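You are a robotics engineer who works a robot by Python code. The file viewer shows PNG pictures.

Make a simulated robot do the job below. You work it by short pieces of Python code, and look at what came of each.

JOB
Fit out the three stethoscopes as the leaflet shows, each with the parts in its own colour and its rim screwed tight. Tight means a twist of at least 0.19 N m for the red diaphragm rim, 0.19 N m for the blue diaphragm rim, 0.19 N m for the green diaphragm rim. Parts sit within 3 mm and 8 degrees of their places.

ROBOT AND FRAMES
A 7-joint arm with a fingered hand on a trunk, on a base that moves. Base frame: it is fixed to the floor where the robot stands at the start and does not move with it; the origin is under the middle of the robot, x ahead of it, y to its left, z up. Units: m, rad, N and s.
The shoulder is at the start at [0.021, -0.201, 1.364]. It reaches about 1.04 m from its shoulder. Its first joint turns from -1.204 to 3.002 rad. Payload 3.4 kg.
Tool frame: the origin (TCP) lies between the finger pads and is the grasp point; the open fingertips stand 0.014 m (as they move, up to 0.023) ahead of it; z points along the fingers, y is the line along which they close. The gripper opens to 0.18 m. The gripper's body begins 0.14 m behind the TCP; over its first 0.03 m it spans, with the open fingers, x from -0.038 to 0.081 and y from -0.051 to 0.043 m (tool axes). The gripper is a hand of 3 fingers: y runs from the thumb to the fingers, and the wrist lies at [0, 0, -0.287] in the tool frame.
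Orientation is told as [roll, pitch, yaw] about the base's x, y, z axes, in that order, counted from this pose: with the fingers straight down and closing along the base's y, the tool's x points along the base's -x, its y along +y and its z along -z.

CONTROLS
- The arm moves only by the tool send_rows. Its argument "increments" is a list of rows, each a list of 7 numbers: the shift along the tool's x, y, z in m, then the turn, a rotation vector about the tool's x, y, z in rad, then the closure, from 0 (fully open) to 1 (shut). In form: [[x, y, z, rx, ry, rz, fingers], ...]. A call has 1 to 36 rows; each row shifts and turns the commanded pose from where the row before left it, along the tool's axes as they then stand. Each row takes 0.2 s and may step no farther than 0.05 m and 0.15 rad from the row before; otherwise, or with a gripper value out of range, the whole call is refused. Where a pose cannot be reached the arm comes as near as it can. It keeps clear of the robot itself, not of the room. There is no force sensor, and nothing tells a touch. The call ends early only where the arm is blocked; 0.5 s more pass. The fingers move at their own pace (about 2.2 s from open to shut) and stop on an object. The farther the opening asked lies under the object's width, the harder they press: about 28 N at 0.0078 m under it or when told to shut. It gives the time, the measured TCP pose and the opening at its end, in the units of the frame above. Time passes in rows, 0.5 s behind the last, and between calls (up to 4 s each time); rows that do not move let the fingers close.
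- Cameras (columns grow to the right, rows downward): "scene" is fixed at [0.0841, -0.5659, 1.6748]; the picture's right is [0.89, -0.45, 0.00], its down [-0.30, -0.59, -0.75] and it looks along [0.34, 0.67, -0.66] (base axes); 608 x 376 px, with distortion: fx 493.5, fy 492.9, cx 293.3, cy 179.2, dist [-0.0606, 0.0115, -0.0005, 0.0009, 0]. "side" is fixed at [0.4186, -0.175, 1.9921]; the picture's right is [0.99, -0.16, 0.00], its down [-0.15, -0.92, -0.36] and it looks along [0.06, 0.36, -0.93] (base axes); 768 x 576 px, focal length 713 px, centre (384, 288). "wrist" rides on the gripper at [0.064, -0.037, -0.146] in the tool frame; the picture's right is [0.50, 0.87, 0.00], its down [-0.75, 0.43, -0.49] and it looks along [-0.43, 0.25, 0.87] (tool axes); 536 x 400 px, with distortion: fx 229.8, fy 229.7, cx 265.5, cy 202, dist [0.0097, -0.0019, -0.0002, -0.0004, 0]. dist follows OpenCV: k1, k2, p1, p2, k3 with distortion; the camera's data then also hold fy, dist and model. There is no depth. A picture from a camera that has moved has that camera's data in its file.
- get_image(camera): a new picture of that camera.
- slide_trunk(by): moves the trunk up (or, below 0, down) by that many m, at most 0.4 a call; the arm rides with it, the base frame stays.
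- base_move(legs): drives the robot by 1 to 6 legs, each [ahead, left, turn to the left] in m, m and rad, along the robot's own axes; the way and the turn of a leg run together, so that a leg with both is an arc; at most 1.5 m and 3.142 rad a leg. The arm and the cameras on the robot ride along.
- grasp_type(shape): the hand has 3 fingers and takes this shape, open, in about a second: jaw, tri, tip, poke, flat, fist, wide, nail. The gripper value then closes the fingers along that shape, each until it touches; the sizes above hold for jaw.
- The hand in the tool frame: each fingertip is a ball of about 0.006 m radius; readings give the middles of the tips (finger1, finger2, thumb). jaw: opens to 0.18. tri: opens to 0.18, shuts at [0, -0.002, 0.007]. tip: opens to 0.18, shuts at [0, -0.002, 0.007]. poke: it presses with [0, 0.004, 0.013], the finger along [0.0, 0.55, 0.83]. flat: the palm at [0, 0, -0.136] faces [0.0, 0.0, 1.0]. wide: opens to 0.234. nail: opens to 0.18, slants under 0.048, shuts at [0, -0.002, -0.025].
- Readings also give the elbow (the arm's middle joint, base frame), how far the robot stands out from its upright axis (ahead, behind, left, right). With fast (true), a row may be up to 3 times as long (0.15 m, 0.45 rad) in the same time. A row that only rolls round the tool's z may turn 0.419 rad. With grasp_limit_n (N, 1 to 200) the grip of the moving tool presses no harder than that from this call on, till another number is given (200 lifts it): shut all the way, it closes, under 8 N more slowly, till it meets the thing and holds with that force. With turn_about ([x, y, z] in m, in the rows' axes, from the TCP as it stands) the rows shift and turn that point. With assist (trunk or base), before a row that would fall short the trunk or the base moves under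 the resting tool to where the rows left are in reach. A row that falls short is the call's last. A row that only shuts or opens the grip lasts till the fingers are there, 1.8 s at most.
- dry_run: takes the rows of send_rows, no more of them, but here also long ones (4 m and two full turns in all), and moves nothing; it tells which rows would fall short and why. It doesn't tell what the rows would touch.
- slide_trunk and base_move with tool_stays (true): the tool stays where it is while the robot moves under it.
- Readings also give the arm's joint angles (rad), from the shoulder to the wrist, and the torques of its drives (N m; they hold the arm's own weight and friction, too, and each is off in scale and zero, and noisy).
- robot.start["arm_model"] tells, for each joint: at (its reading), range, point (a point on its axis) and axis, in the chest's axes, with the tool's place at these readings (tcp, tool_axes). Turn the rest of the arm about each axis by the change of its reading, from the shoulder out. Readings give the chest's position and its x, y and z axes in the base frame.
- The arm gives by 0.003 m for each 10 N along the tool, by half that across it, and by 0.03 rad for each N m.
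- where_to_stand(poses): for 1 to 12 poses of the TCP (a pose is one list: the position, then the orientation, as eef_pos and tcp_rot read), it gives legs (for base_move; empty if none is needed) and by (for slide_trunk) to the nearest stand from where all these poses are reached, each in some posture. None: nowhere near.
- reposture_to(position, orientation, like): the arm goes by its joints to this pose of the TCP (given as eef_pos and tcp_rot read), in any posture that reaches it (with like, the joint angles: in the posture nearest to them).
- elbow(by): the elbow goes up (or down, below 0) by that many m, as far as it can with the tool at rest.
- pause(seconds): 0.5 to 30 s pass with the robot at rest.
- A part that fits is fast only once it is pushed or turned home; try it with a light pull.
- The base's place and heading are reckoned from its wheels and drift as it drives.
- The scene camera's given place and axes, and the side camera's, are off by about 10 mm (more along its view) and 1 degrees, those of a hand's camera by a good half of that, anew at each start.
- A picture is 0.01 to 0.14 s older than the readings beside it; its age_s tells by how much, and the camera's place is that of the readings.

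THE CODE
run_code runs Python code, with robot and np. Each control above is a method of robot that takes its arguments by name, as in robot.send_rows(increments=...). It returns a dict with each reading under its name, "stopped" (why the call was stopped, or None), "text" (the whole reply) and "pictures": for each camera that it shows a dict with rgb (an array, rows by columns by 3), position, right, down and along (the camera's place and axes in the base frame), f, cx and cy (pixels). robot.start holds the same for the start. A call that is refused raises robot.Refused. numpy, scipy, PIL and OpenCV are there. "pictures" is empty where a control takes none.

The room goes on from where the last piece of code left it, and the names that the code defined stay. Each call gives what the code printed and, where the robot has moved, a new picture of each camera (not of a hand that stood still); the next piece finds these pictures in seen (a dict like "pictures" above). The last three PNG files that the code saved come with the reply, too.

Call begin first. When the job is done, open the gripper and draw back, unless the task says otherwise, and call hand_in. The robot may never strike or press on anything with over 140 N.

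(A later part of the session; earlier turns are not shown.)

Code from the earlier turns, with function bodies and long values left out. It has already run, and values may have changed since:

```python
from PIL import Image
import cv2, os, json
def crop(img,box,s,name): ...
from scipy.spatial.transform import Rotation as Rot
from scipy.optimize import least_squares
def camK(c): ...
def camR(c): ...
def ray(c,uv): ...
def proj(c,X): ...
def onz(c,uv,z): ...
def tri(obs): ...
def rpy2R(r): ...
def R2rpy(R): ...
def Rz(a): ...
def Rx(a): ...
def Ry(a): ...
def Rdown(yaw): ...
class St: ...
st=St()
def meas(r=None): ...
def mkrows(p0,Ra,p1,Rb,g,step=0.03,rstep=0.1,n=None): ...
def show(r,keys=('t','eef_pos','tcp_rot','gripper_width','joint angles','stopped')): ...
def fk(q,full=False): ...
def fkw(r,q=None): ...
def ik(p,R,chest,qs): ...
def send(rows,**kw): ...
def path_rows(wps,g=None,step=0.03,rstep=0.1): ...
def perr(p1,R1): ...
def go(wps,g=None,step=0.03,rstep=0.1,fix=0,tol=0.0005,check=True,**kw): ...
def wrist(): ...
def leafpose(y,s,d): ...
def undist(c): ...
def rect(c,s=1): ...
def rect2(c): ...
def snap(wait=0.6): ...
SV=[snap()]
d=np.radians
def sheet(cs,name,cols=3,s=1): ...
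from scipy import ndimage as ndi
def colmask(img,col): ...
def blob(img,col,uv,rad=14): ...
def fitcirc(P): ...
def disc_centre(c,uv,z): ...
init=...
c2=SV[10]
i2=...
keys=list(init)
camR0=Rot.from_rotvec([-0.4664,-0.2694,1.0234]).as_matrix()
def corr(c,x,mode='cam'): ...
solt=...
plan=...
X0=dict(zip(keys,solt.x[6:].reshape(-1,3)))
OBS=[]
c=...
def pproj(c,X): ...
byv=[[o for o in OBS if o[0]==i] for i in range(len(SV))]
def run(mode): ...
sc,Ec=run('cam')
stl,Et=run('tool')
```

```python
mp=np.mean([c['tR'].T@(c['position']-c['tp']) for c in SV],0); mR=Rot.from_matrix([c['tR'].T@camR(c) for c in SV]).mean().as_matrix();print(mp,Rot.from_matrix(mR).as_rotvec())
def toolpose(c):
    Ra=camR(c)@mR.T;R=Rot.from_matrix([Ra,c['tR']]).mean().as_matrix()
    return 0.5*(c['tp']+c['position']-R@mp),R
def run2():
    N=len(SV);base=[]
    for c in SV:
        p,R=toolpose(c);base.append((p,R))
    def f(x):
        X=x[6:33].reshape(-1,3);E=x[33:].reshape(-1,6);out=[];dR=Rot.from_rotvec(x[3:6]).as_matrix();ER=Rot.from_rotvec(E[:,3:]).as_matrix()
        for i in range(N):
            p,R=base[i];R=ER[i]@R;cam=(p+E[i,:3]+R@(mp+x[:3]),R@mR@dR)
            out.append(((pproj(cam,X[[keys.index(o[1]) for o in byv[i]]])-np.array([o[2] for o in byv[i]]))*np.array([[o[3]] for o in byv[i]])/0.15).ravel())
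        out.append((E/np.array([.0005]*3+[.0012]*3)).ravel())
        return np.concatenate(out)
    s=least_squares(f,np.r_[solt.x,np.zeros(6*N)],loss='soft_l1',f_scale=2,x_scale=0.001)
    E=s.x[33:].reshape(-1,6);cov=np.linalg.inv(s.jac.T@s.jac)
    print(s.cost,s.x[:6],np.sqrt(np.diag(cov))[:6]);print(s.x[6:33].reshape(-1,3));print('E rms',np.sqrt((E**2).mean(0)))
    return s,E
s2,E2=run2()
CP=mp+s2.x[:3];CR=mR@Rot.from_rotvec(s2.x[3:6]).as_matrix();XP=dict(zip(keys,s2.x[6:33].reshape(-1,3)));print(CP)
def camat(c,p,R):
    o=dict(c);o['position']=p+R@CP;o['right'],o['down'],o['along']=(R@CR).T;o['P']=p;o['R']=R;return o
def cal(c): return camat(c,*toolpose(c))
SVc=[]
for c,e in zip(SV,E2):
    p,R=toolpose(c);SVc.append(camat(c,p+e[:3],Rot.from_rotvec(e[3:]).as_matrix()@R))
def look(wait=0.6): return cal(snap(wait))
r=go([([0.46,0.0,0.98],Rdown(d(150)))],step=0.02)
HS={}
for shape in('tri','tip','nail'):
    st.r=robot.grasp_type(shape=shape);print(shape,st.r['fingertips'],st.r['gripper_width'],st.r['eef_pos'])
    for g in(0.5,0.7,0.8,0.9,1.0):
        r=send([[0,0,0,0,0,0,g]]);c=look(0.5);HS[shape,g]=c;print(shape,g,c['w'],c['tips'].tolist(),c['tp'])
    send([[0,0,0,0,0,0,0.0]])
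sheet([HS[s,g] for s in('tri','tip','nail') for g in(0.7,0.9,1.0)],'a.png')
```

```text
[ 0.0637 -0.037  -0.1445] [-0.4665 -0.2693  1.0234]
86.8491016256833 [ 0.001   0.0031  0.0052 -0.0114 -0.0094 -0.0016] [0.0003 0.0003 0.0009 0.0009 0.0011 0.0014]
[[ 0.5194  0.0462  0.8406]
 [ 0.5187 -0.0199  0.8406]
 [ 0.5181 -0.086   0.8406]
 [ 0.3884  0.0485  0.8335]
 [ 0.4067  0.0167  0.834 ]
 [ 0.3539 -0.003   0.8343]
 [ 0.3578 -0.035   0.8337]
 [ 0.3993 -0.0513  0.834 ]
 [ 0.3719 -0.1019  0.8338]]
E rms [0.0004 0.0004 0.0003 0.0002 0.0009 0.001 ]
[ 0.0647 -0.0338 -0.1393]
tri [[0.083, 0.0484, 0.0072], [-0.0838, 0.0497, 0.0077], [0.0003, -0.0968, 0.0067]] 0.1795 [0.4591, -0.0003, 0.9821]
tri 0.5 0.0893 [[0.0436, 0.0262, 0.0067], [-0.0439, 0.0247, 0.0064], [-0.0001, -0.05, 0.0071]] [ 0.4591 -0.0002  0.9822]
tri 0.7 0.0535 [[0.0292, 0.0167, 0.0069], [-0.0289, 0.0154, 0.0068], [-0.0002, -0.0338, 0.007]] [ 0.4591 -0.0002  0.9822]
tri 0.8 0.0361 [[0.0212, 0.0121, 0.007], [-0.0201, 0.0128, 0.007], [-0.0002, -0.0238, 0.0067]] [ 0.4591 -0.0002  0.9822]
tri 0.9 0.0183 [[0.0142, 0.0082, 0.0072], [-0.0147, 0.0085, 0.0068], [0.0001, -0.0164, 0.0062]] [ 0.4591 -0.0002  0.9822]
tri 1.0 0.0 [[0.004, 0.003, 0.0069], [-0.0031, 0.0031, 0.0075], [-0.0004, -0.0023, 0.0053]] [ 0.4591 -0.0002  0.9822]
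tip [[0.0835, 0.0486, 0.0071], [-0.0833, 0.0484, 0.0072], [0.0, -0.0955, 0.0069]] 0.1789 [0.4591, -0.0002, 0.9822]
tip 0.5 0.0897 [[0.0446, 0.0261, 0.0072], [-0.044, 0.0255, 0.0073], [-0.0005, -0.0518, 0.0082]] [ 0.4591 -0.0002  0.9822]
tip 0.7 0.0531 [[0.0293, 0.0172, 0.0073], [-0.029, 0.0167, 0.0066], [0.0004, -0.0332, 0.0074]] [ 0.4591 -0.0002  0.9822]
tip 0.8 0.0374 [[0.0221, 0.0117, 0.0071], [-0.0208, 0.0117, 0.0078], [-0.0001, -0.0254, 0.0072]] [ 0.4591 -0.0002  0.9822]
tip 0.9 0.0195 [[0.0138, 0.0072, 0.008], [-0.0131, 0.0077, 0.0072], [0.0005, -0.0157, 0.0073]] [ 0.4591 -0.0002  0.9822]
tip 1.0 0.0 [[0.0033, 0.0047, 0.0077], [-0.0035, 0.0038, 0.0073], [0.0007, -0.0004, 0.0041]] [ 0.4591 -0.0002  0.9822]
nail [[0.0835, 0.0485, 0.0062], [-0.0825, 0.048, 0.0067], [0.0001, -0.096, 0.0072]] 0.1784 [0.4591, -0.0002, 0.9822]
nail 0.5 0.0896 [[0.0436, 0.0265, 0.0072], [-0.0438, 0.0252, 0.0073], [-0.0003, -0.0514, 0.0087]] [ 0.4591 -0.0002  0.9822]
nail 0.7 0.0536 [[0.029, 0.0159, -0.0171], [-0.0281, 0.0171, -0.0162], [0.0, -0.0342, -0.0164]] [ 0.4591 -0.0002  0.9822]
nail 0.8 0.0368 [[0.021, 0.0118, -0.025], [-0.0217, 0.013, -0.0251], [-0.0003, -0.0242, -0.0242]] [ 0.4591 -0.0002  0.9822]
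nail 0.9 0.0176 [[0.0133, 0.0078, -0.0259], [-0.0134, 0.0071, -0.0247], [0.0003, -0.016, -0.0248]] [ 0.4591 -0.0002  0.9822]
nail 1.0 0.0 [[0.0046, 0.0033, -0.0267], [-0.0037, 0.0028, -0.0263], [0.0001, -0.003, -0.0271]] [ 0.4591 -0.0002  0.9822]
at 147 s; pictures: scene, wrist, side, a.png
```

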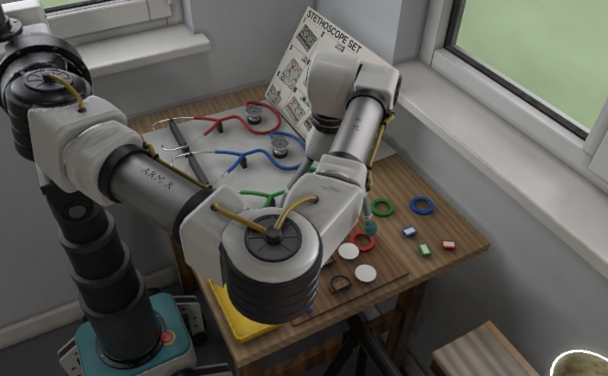

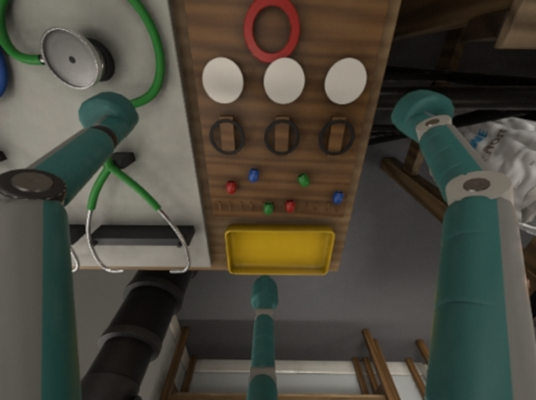

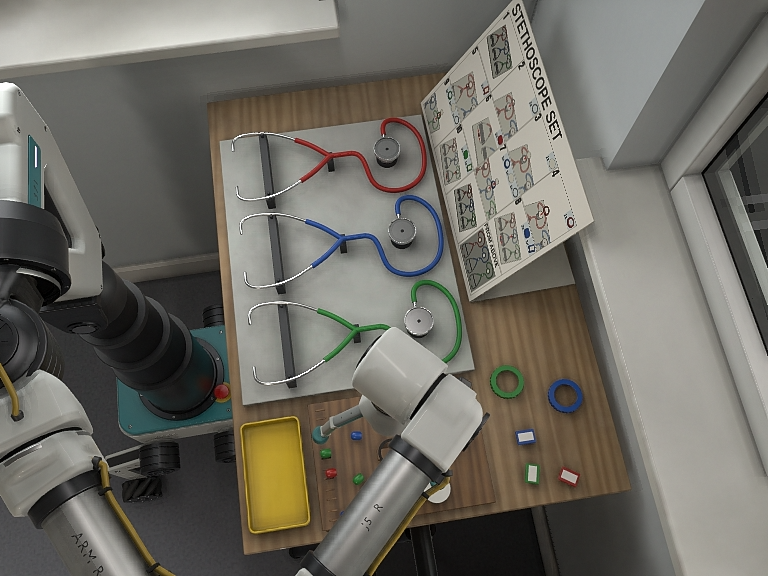

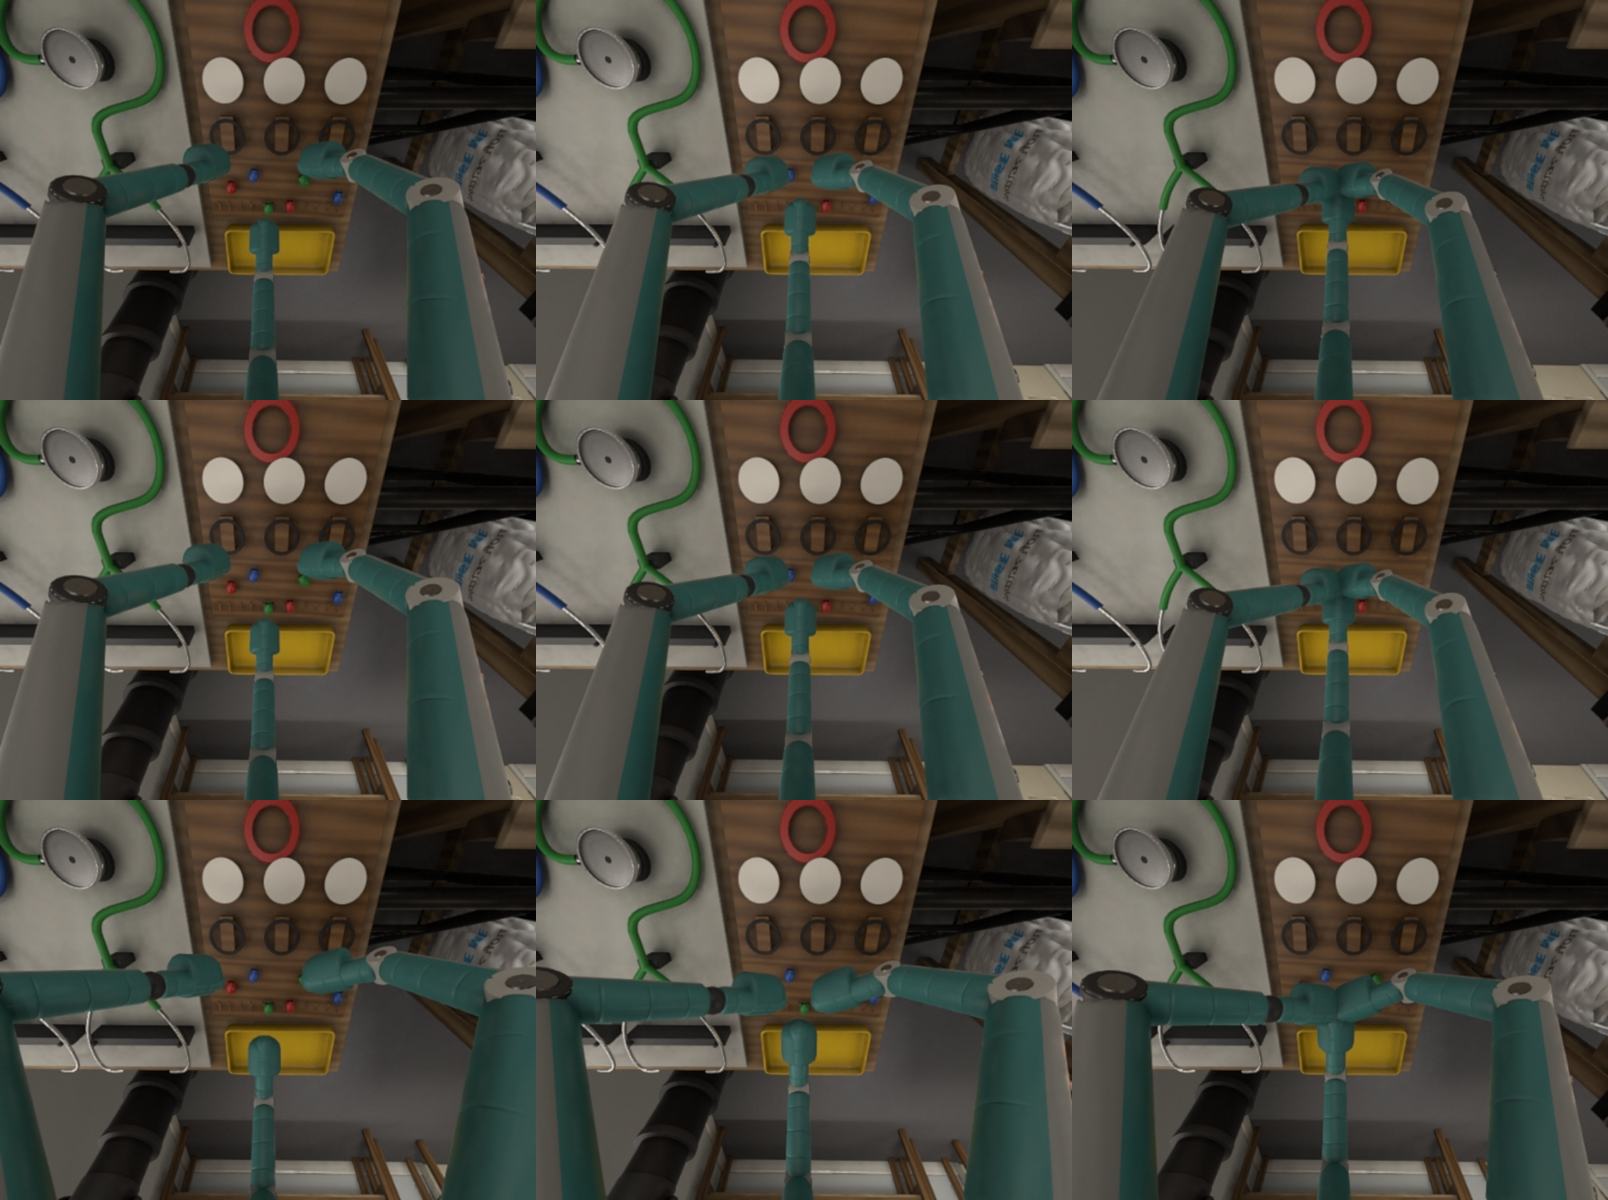

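```python
def patch(c,X,half=0.02,size=260,gam=0.7):
    uv=proj(c,X);dist=(np.array(X)-c['position'])@np.array(c['along']);h=half*c['f']/dist
    M=np.array([[2*h/size,0,uv[0]-h],[0,2*h/size,uv[1]-h]])
    im=cv2.warpAffine(c['rgb'],M,(size,size),flags=cv2.INTER_CUBIC|cv2.WARP_INVERSE_MAP)
    return (255*(im/255.)**gam).astype(np.uint8)
ims=[]
for k in('r1','r2','b1','b2','g1','g2'):
    for i in(18,0,10,11,2,9): ims.append(patch(SVc[i],XP[k],0.016,230))
sheet(ims,'a.png',6)
c=HS['tri',0.8];im=c['rgb'].copy()
im=cv2.resize(im[130:270,170:370],None,fx=6,fy=6,interpolation=cv2.INTER_CUBIC);im=(255*(im/255.)**0.6).astype(np.uint8)
for t in c['tips']:
    X=c['P']+c['R']@t;uv=(proj(c,X)-[170,130]+0.5)*6;rr=0.006*229.8/((X-c['position'])@c['along'])*6
    cv2.circle(im,tuple(uv.astype(int)),int(rr),(255,255,0),1)
uv=(proj(c,c['P']+c['R']@np.array([0,0,0.007]))-[170,130]+0.5)*6;cv2.circle(im,tuple(uv.astype(int)),3,(255,0,0),-1)
Image.fromarray(im).save('b.png')
```

```text
at 147 s; pictures: a.png, b.png
```

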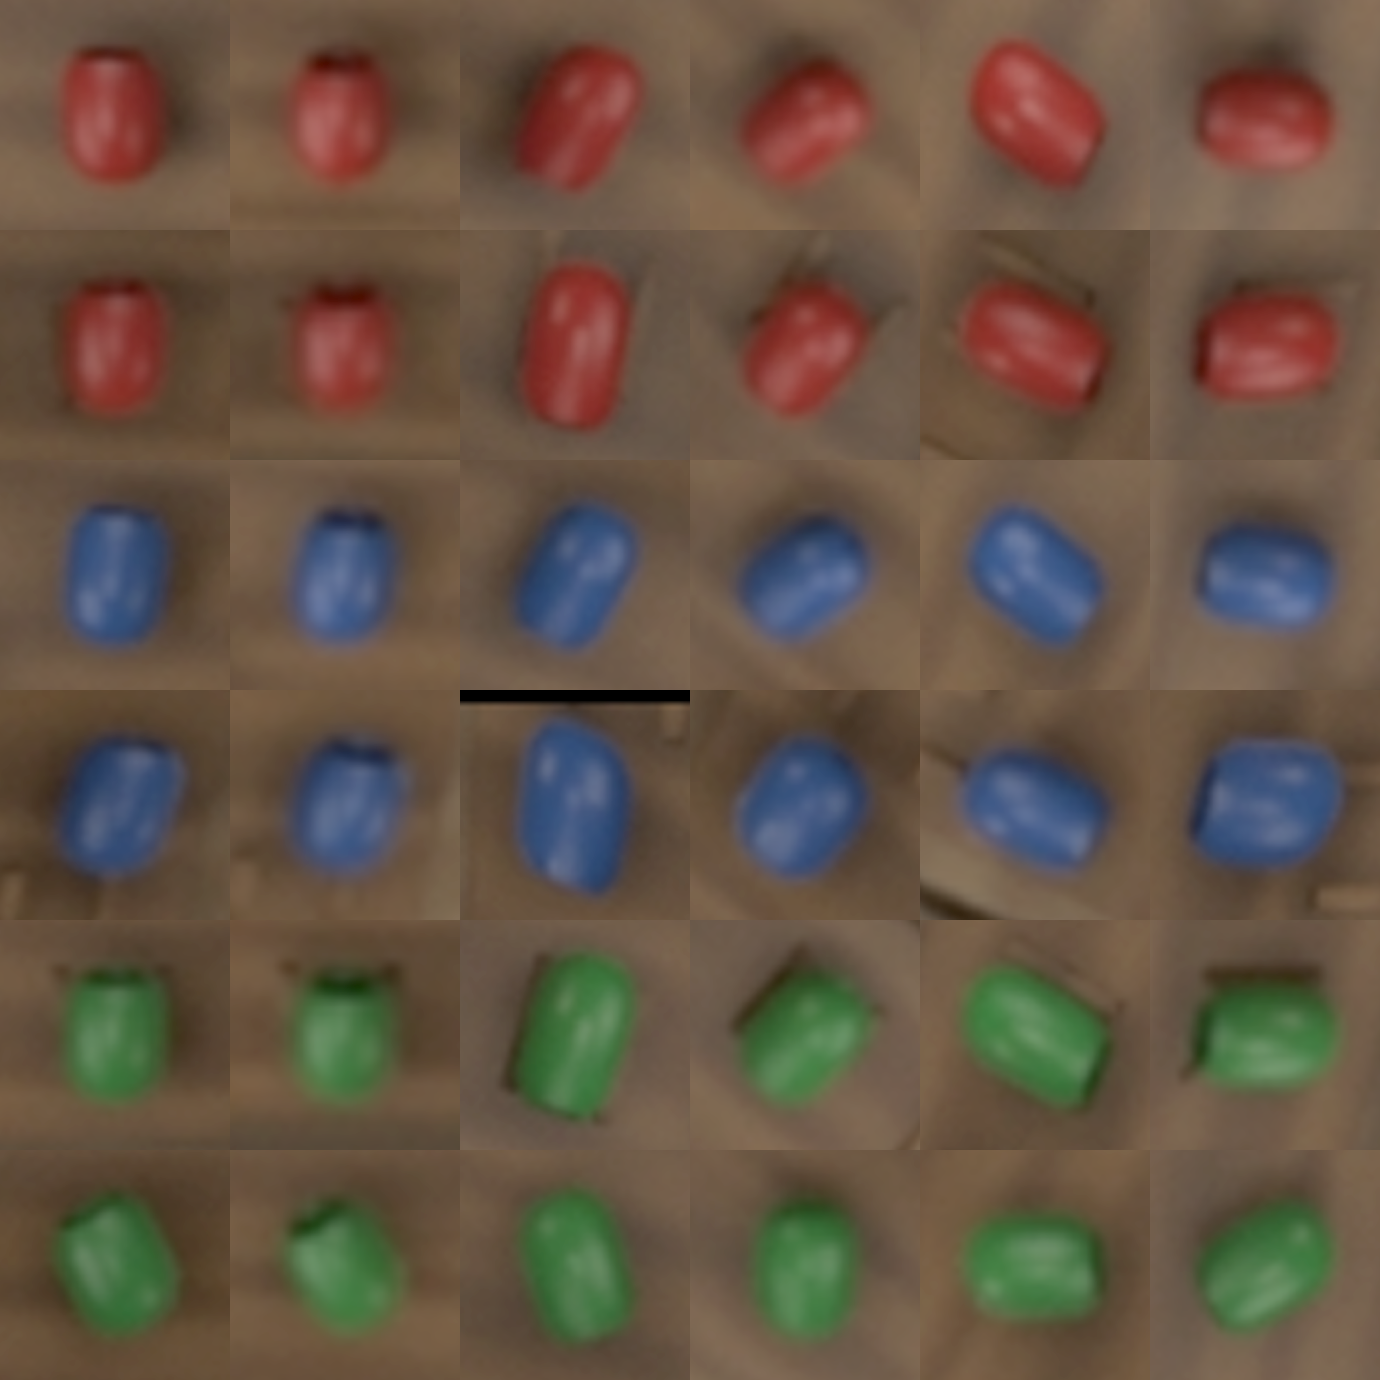

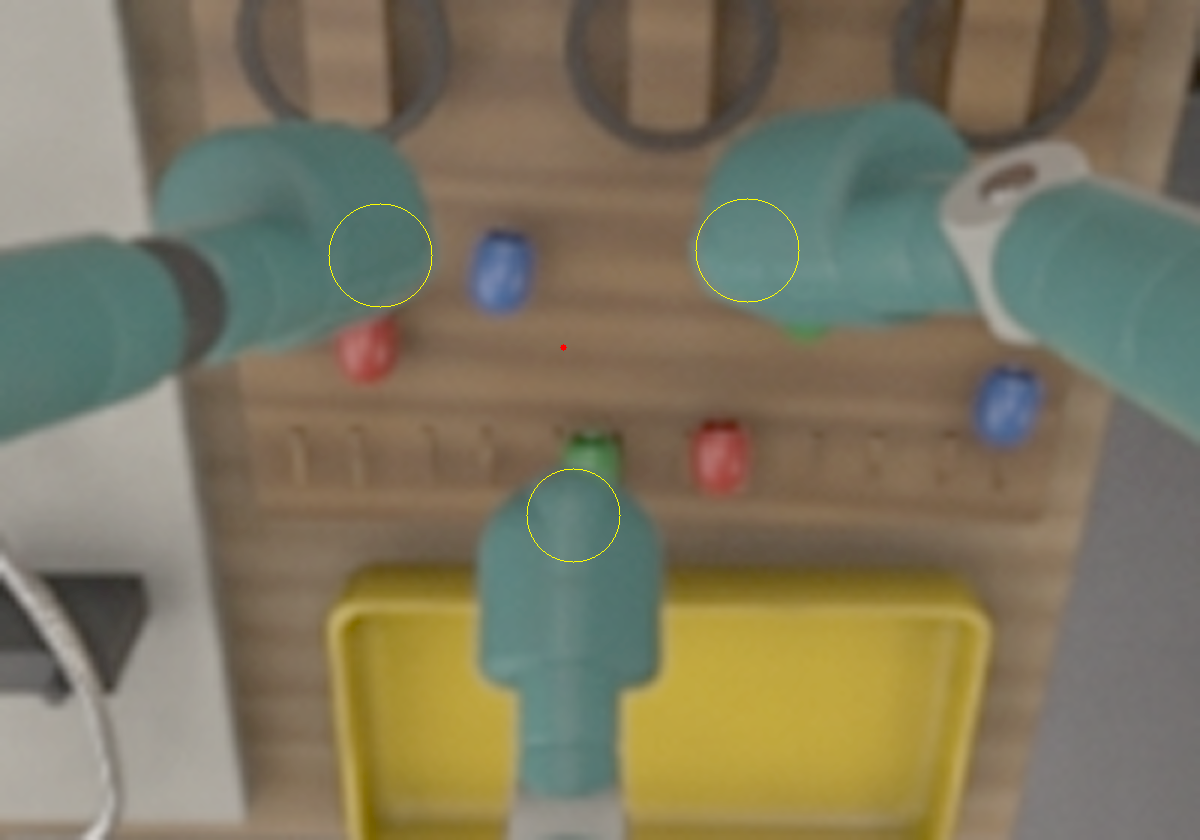

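```python
st.r=robot.grasp_type(shape='tri');st.grip=0
CV=[]
plan=[([0.47,0.11,0.945],Rx(d(35))@Rdown(d(60))),([0.46,0.19,0.94],Rdown(d(150))),([0.46,0.35,0.94],Rdown(d(150))),([0.46,0.50,0.94],Rdown(d(150))),([0.48,0.48,0.94],Rdown(d(240))),([0.48,0.32,0.94],Rdown(d(240))),([0.48,0.16,0.94],Rdown(d(240)))]
for p,R in plan:
    r=go([(p,R)],step=0.02,rstep=0.14);c=look();CV.append(c);print(c['q'])
sheet(CV,'a.png')
```

```text
[ 1.129  1.265 -1.361  1.859 -1.208  1.087  0.932]
[ 1.438  0.745 -1.51   1.939 -1.695  1.573  0.148]
[ 1.435  0.325 -1.511  1.723 -1.723  1.606  0.349]
[ 1.445 -0.065 -1.515  1.349 -1.735  1.604  0.365]
[ 1.487 -0.014 -1.567  1.339 -1.672  1.548 -1.26 ]
[ 1.496  0.393 -1.573  1.709 -1.669  1.55  -1.293]
[ 1.485  0.806 -1.562  1.897 -1.669  1.532 -1.518]
at 169 s; pictures: scene, wrist, side, a.png
```

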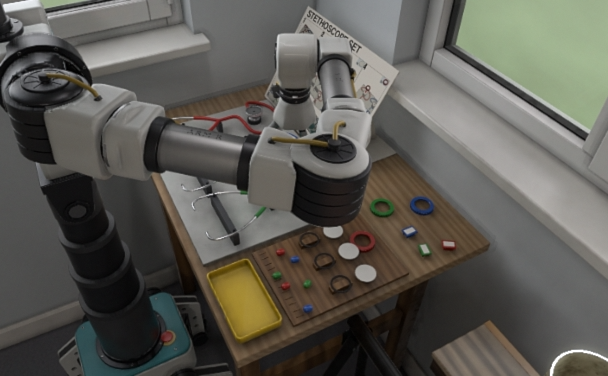

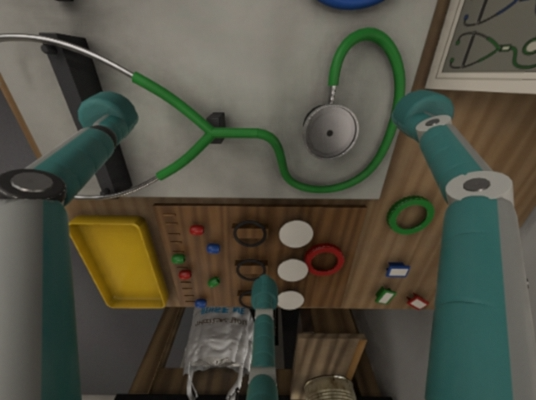

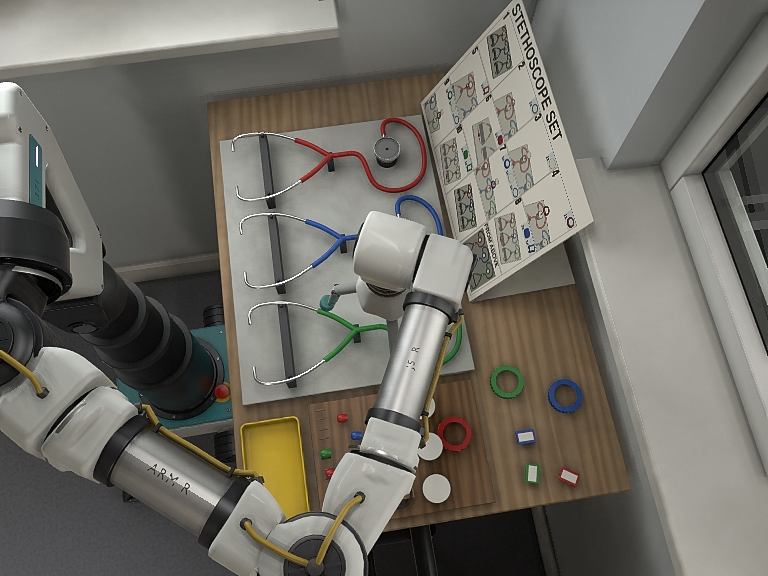

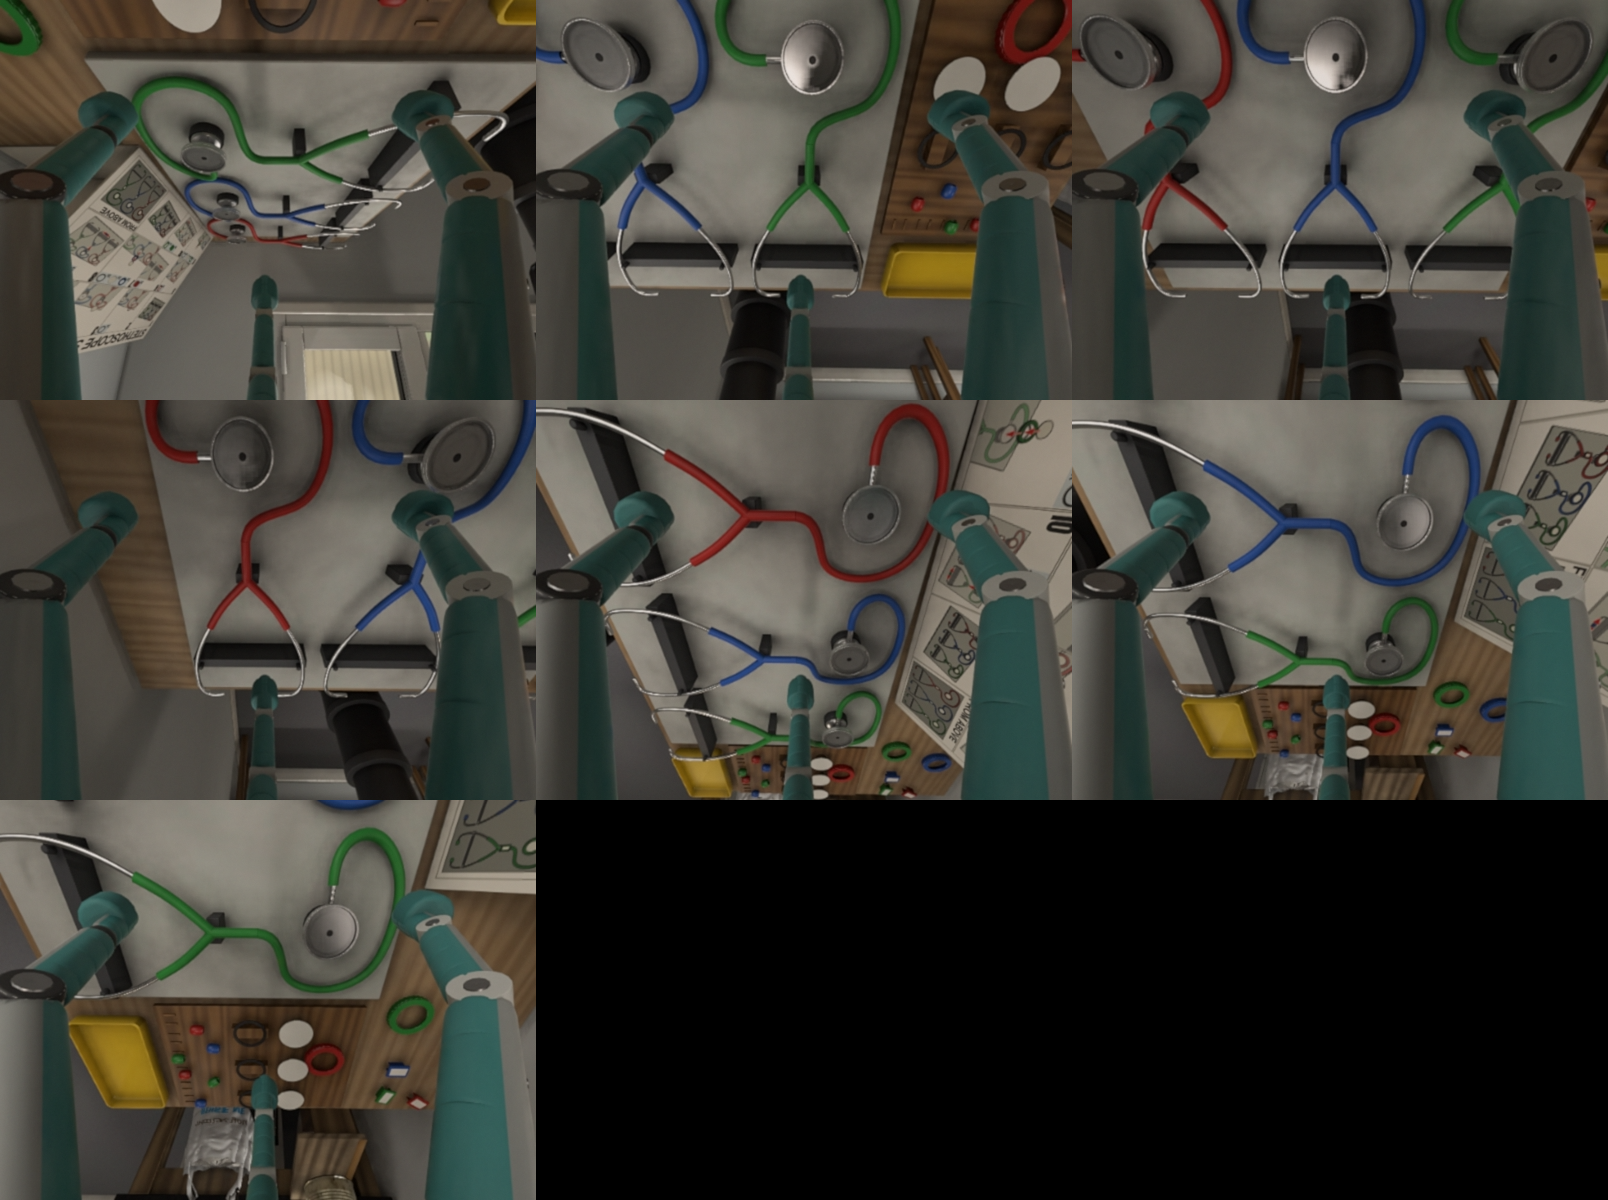

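```python
def darkspot(c,uv,rad=6):
    g=c['rgb'].astype(float).mean(2);u,v=np.round(uv).astype(int)
    for it in range(2):
        P=g[v-rad:v+rad+1,u-rad:u+rad+1];bg=np.percentile(P,55);lo=P.min()
        w=np.clip((bg*0.6+lo*0.4)-P,0,None);w=np.minimum(w,w.max()*0.5);yy,xx=np.mgrid[-rad:rad+1,-rad:rad+1]
        uv=np.array([u+(w*xx).sum()/w.sum(),v+(w*yy).sum()/w.sum()]);u,v=np.round(uv).astype(int)
    return uv
ob={'g':[(CV[1],(276,60)),(CV[2],(480,58)),(CV[6],(329,132)),(CV[5],(311,261)),(SVc[0],(45,61)),(SVc[17],(122,66)),(SVc[12],(150,214)),(SVc[20],(260,27)),(SVc[19],(397,83)),(SVc[16],(109,194))],
'b':[(CV[1],(63,57)),(CV[2],(263,57)),(CV[3],(457,57)),(CV[5],(331,123)),(CV[4],(313,259))],
'r':[(CV[2],(45,54)),(CV[3],(242,56)),(CV[4],(334,116))]}
CH={}
for k,o in ob.items():
    X,e=tri([(c,darkspot(c,uv)) for c,uv in o]);CH[k]=X;print(k,X,np.round(e,1))
ims=[patch(c,CH['g']-[0,0,0.008],0.04,440) for c in(CV[0],CV[1],CV[2],SVc[10],SVc[9],SVc[6],SVc[13],SVc[4],CV[6])]
sheet(ims,'a.png',3)
```

```text
g [0.5386 0.1815 0.8662] [1.3 1.3 0.3 0.4 0.4 0.5 0.2 0.6 0.6 0.8]
b [0.5401 0.3495 0.8659] [0.3 1.  1.1 1.  0.7]
r [0.5421 0.5174 0.8655] [0.1 1.4 1.2]
at 169 s; pictures: a.png
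```

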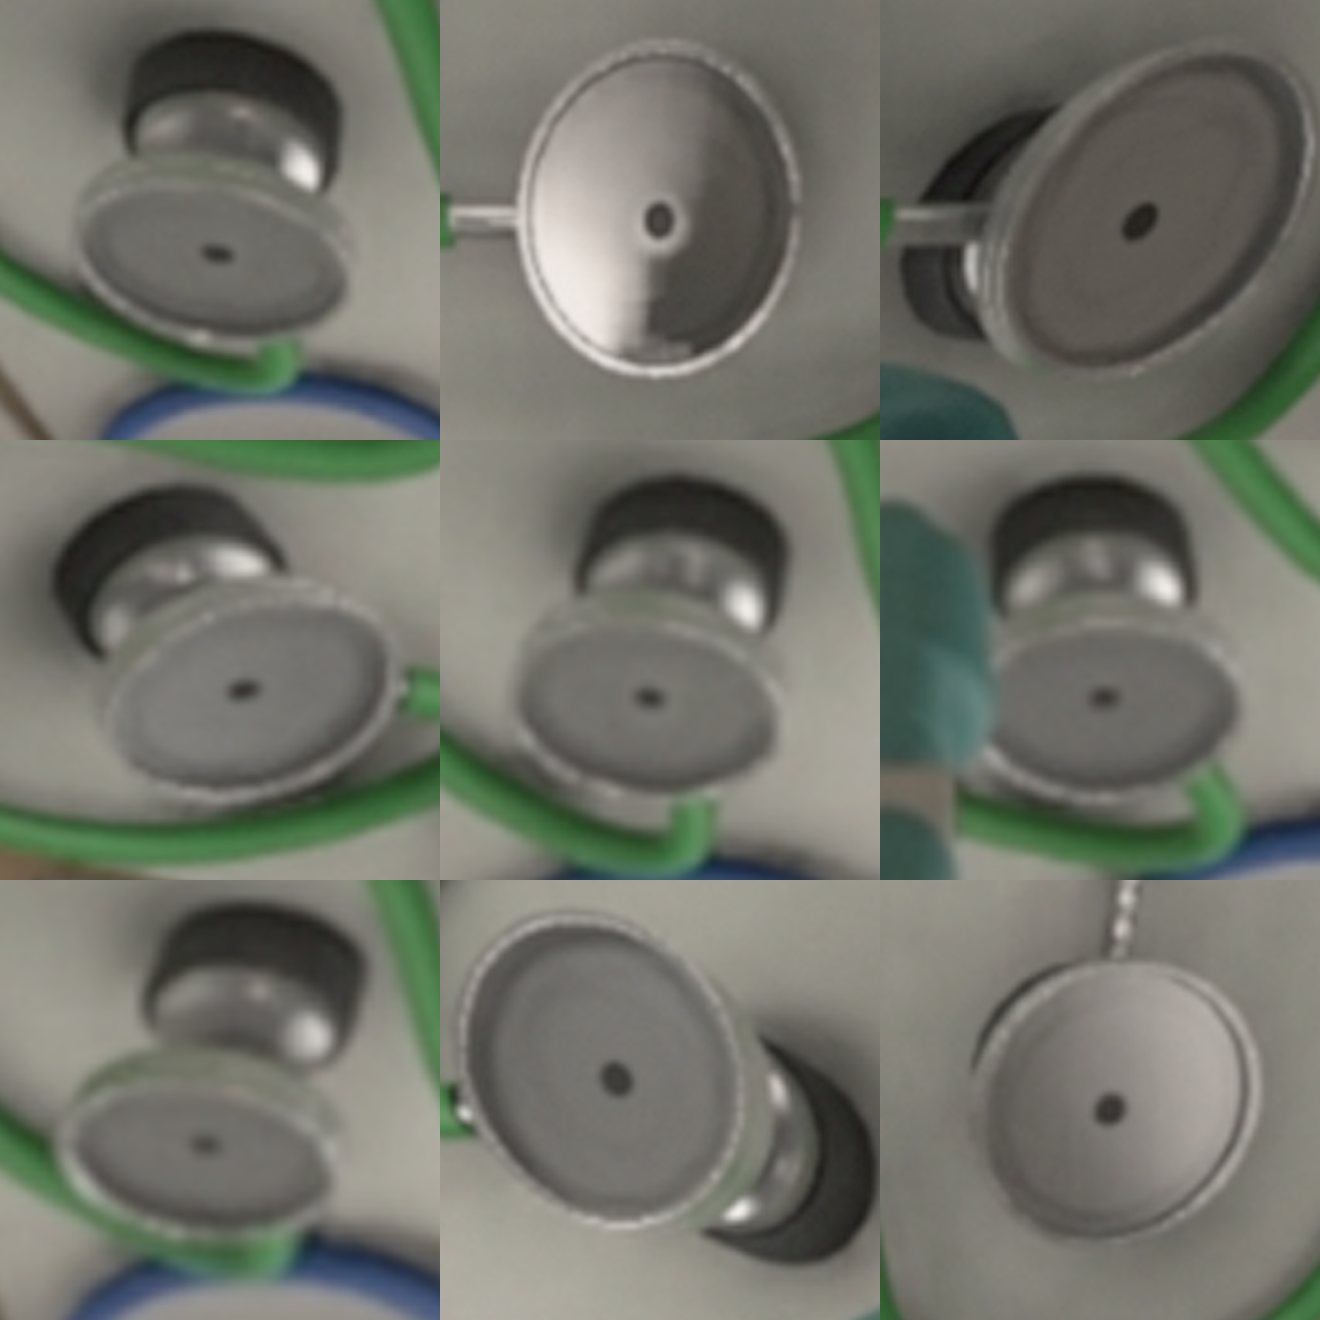

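```python
def ortho(c,X,half=0.035,size=420,gam=0.7,circ=(),grid=None,marks=()):
    X=np.array(X,float);t=(np.arange(size)+0.5)/size*2*half-half
    gx,gy=np.meshgrid(X[0]+t,X[1]-t);P=np.stack([gx,gy,np.full_like(gx,X[2])],-1).reshape(-1,3)
    uv=(pproj((c['position'],camR(c)),P) if c['f']<300 else proj(c,P)).reshape(size,size,2).astype(np.float32)
    im=cv2.remap(c['rgb'],uv[...,0],uv[...,1],cv2.INTER_CUBIC);im=(255*(im/255.)**gam).astype(np.uint8);s=size/2/half
    for r_ in circ:
        for a in np.arange(0,360,10): cv2.circle(im,(int((size/2-.5+s*r_*np.cos(d(a)))*16),int((size/2-.5+s*r_*np.sin(d(a)))*16)),16,(255,255,0),-1,cv2.LINE_AA,4)
    if grid:
        n=int(half/grid)
        for i in range(-n,n+1):
            for j in range(-n,n+1):
                cv2.circle(im,(int((size/2-.5+s*i*grid)*16),int((size/2-.5+s*j*grid)*16)),32 if i==0 and j==0 else 16,(0,255,255) if i and j else (255,255,0),-1,cv2.LINE_AA,4)
    for m in marks: cv2.drawMarker(im,(int(size/2+s*(m[0]-X[0])),int(size/2-s*(m[1]-X[1]))),(255,0,255),cv2.MARKER_CROSS,10,1)
    return im
ims=[ortho(c,CH['g']+[0,0,0.004],0.032,400,circ=(0.022,0.024)) for c in(SVc[0],SVc[4],SVc[17],SVc[19],SVc[20],SVc[12],SVc[10],CV[1],CV[6])]
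sheet(ims,'a.png',3)
G=np.array([0.4635,-0.019,0.8406])
ims=[ortho(c,G,0.032,400,circ=(0.0215,),grid=0.01) for c in(SVc[0],SVc[4],SVc[18],SVc[2],SVc[21],SVc[22],SVc[10],SVc[9],SVc[7])]
sheet(ims,'b.png',3)
print([np.round(disc_centre(c,proj(c,XP['d2']),0.8406)[1],4) for c in SVc[:12]])
Rr=np.array([0.567,0.0,0.835])
ims=[ortho(c,Rr,0.04,400,grid=0.01) for c in(SVc[16],SVc[4],SVc[1],SVc[2],SVc[21],SVc[22],SVc[10],SVc[9],SVc[7])]
sheet(ims,'c.png',3)
```

```text
[np.float64(0.0218), np.float64(0.0218), np.float64(0.0219), np.float64(0.0219), np.float64(0.0219), np.float64(0.0219), np.float64(0.0219), np.float64(0.0219), np.float64(0.0218), np.float64(0.0219), np.float64(0.0219), np.float64(0.022)]
at 169 s; pictures: a.png, b.png, c.png
```

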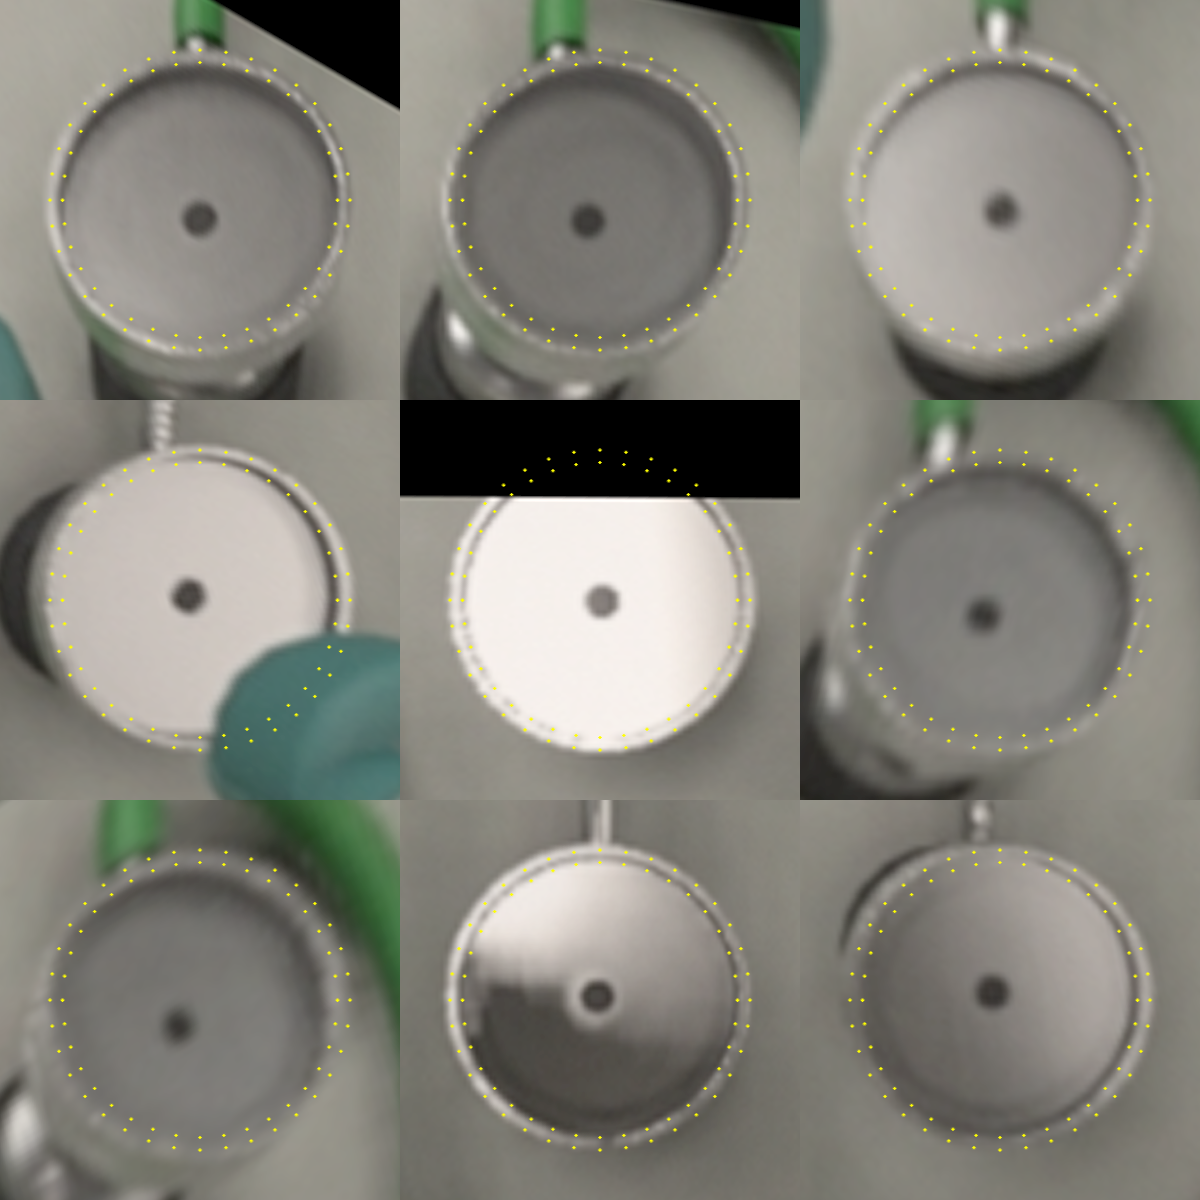

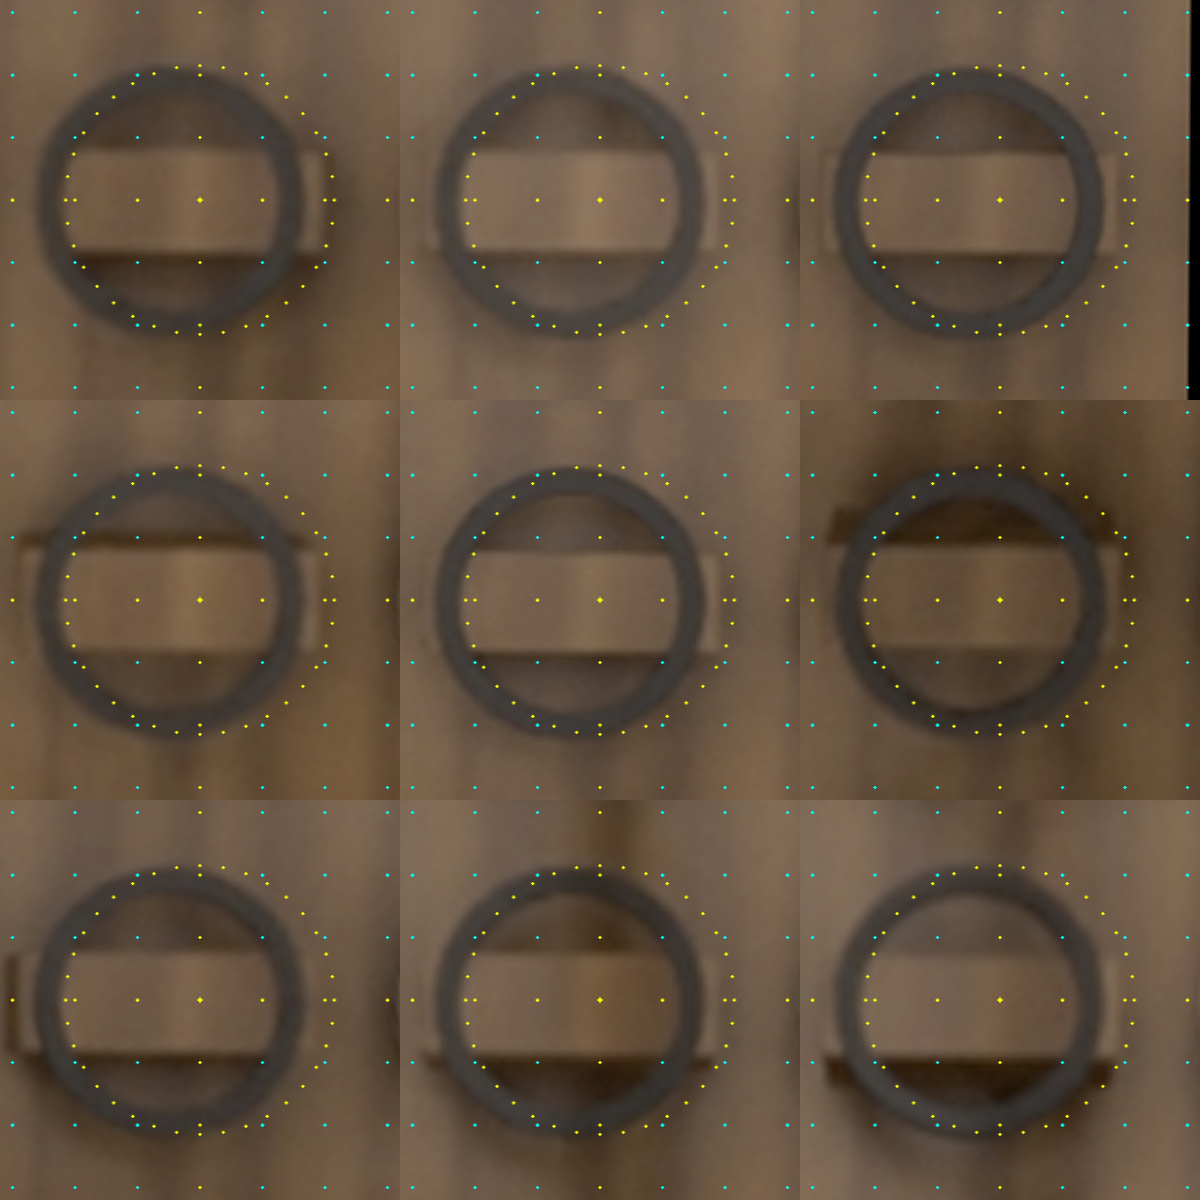

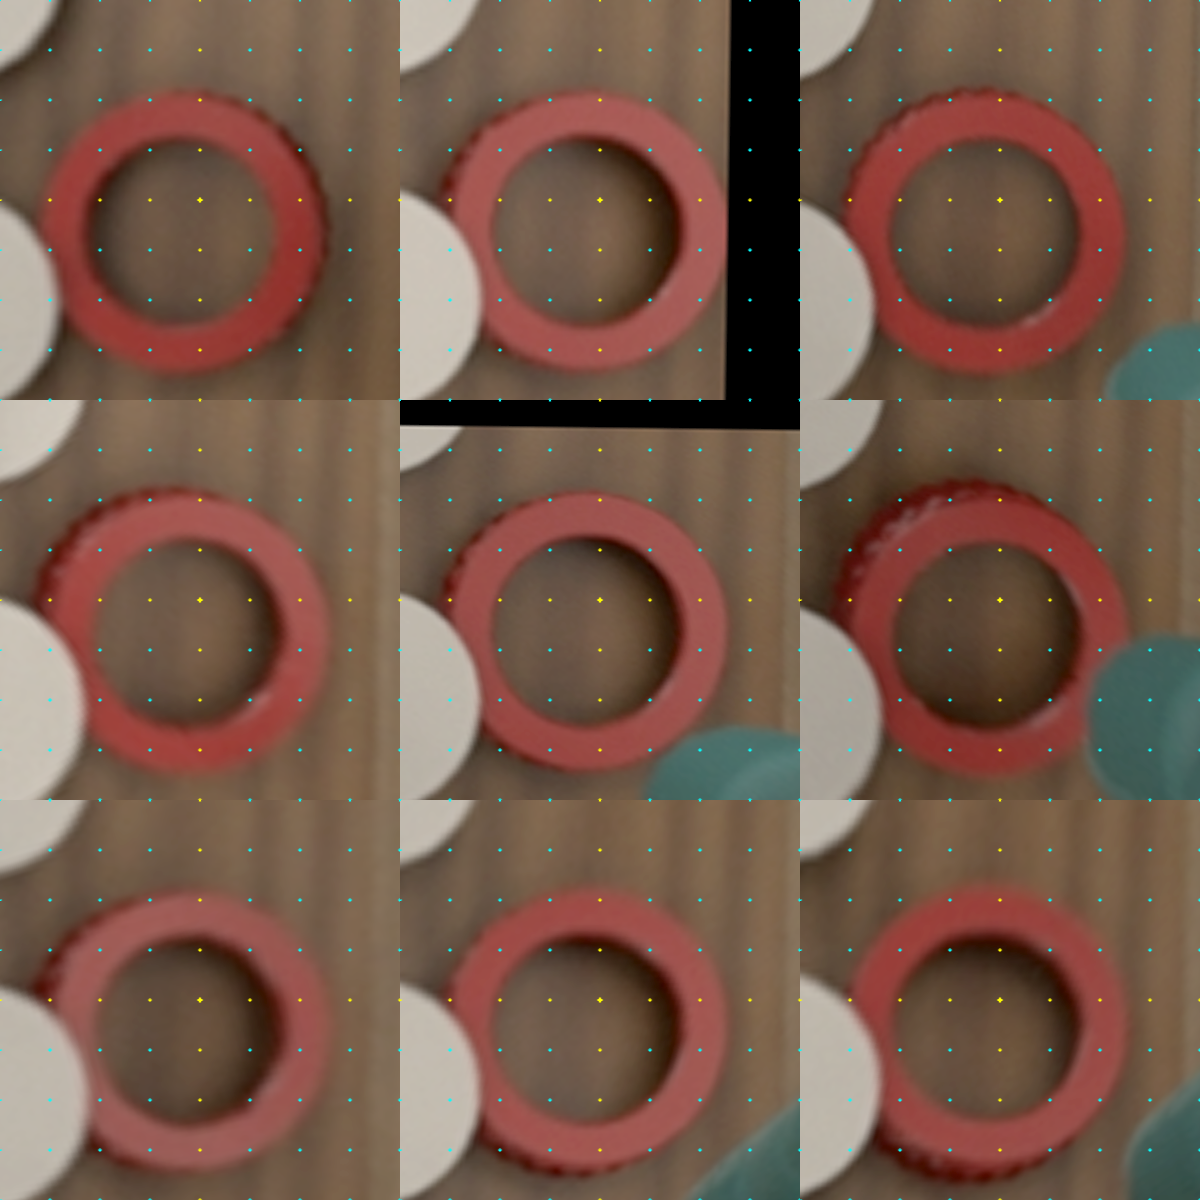

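```python
def fingermask(img):
    f=cv2.GaussianBlur(img.astype(np.float32),(0,0),0.8);r,g,b=f[...,0],f[...,1],f[...,2]
    m=(g>1.25*r+2)&(b>0.78*g)&(b<1.15*g)
    return ndi.binary_dilation(ndi.binary_opening(m,iterations=1),iterations=2)
def chan(img,name):
    f=img.astype(np.float32);r,g,b=f[...,0],f[...,1],f[...,2];s=r+g+b+10
    return {'gray':f.mean(2),'r':r,'b':b,'red':(r-g)*1.0,'green':g-0.5*(r+b),'blue':b-0.5*(r+g),'sat':r-b}[name]
def edgepts(c,X,r0,ch,pol,srch=0.002,B=None,nang=120,angs=None,ridge=False):
    B=np.eye(3) if B is None else B
    I=chan(c['rgb'],ch);fm=fingermask(c['rgb']).astype(np.float32)
    a=np.linspace(0,2*np.pi,nang,endpoint=False) if angs is None else angs
    rs=np.arange(r0-srch-0.001,r0+srch+0.001,0.0001);U=np.cos(a)[:,None]*B[:,0]+np.sin(a)[:,None]*B[:,1]
    P=np.array(X)+U[:,None,:]*rs[None,:,None]
    uv=pproj((c['position'],camR(c)),P.reshape(-1,3)).reshape(len(a),len(rs),2)
    V=ndi.map_coordinates(I,[uv[...,1],uv[...,0]],order=3,mode='nearest');F=ndi.map_coordinates(fm,[uv[...,1],uv[...,0]],order=0,cval=1)
    Gd=(-ndi.gaussian_filter1d(V,4,axis=1,order=2) if ridge else ndi.gaussian_filter1d(V,3,axis=1,order=1))*pol
    j=Gd[:,10:-10].argmax(1)+10;ii=np.arange(len(a));stg=Gd[ii,j]
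    ok=(F[ii,j]==0)&(F[ii,np.minimum(j+8,len(rs)-1)]==0)&(j>10)&(j<len(rs)-11)
    if ok.sum()>5: ok&=stg>0.3*np.median(stg[ok])
    return P[ii,j][ok],uv[ii,j][ok]
def fitc(c,X,r0,ch,pol,srch=0.002,B=None,fixr=False,its=2,**kw):
    B=np.eye(3) if B is None else B
    X=np.array(X,float);r=r0
    for it in range(its):
        P,uv=edgepts(c,X,r,ch,pol,srch if it==0 else min(srch,0.001),B,**kw)
        if len(P)<15: return None
        Q=(P-X)@B[:,:2]
        f=lambda x:np.r_[np.linalg.norm(Q-x[:2],axis=1)-x[2],(x[2]-r0)*(100 if fixr else 0.01)]
        s=least_squares(f,[0,0,r],loss='cauchy',f_scale=0.00015,x_scale=0.001)
        X=X+B[:,:2]@s.x[:2];r=s.x[2]
    return X,r,np.median(np.abs(s.fun[:-1])),len(P),uv
def multi(cs,X,r0,ch,pol,srch=0.002,verbose=False,**kw):
    o=[]
    for c in cs:
        uv=proj(c,X)
        if not(30<uv[0]<506 and 30<uv[1]<370) or (np.array(X)-c['position'])@c['along']<0.05: continue
        a=fitc(c,X,r0,ch,pol,srch,**kw)
        if a and a[3]>70 and a[2]<0.00025: o.append((c,proj(c,a[0]),a))
    Xn,e=tri([(c,uv) for c,uv,a in o])
    if verbose:
        for (c,uv,a),ee in zip(o,e): print(a[0],round(a[1],5),round(a[2],5),a[3],round(ee,2))
    return Xn,np.median([a[1] for _,_,a in o]),len(o),np.sqrt(np.mean(np.square(e)))
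GK=[]
for y in(0.047,-0.0192,-0.0854):
    o=multi(SVc,[0.4588+(y+0.019)*0.01,y,0.8406],0.0215,'r',1,0.002);print(o);GK.append(o[0])
print(multi(SVc,GK[1],0.0175,'r',-1,0.002))
RM={}
for col,X in(('red',[0.5645,-0.006,0.835]),('green',onz(SVc[16],(213,44),0.831)),('blue',onz(SVc[15],(160,126),0.831))):
    o=multi(SVc,X,0.019,col,1,0.003);o=multi(SVc,o[0],0.019,col,1,0.002);print(col,o);RM[col]=o[0]
    o=multi(SVc,o[0],0.028,col,-1,0.002);print(col,o)
```

```text
(array([0.4593, 0.0466, 0.8402]), np.float64(0.021880721076475956), 19, np.float64(0.1594141249492544))
(array([ 0.4587, -0.0195,  0.8402]), np.float64(0.02182598526795807), 22, np.float64(0.1678313704562756))
(array([ 0.458 , -0.0855,  0.8402]), np.float64(0.02181665377547079), 22, np.float64(0.18603621538853424))
(array([ 0.4586, -0.0195,  0.8398]), np.float64(0.017238523746993126), 22, np.float64(0.20489473657616106))
red (array([ 0.5636, -0.0063,  0.8366]), np.float64(0.018788915557015572), 20, np.float64(0.1093166828720079))
red (array([ 0.5636, -0.0063,  0.8367]), np.float64(0.027758920734674022), 19, np.float64(0.21944369470557057))
green (array([0.6691, 0.0649, 0.8286]), np.float64(0.018832133542503356), 10, np.float64(0.23555850314421567))
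green (array([0.6691, 0.065 , 0.8288]), np.float64(0.027498525595698025), 9, np.float64(0.37487280834537223))
blue (array([0.7592, 0.0258, 0.8286]), np.float64(0.018335579166036814), 5, np.float64(0.20797199559582552))
blue (array([0.7587, 0.0252, 0.8295]), np.float64(0.027557046418291247), 3, np.float64(0.11134757347886444))
at 169 s; pictures: none, as the robot has not moved
```

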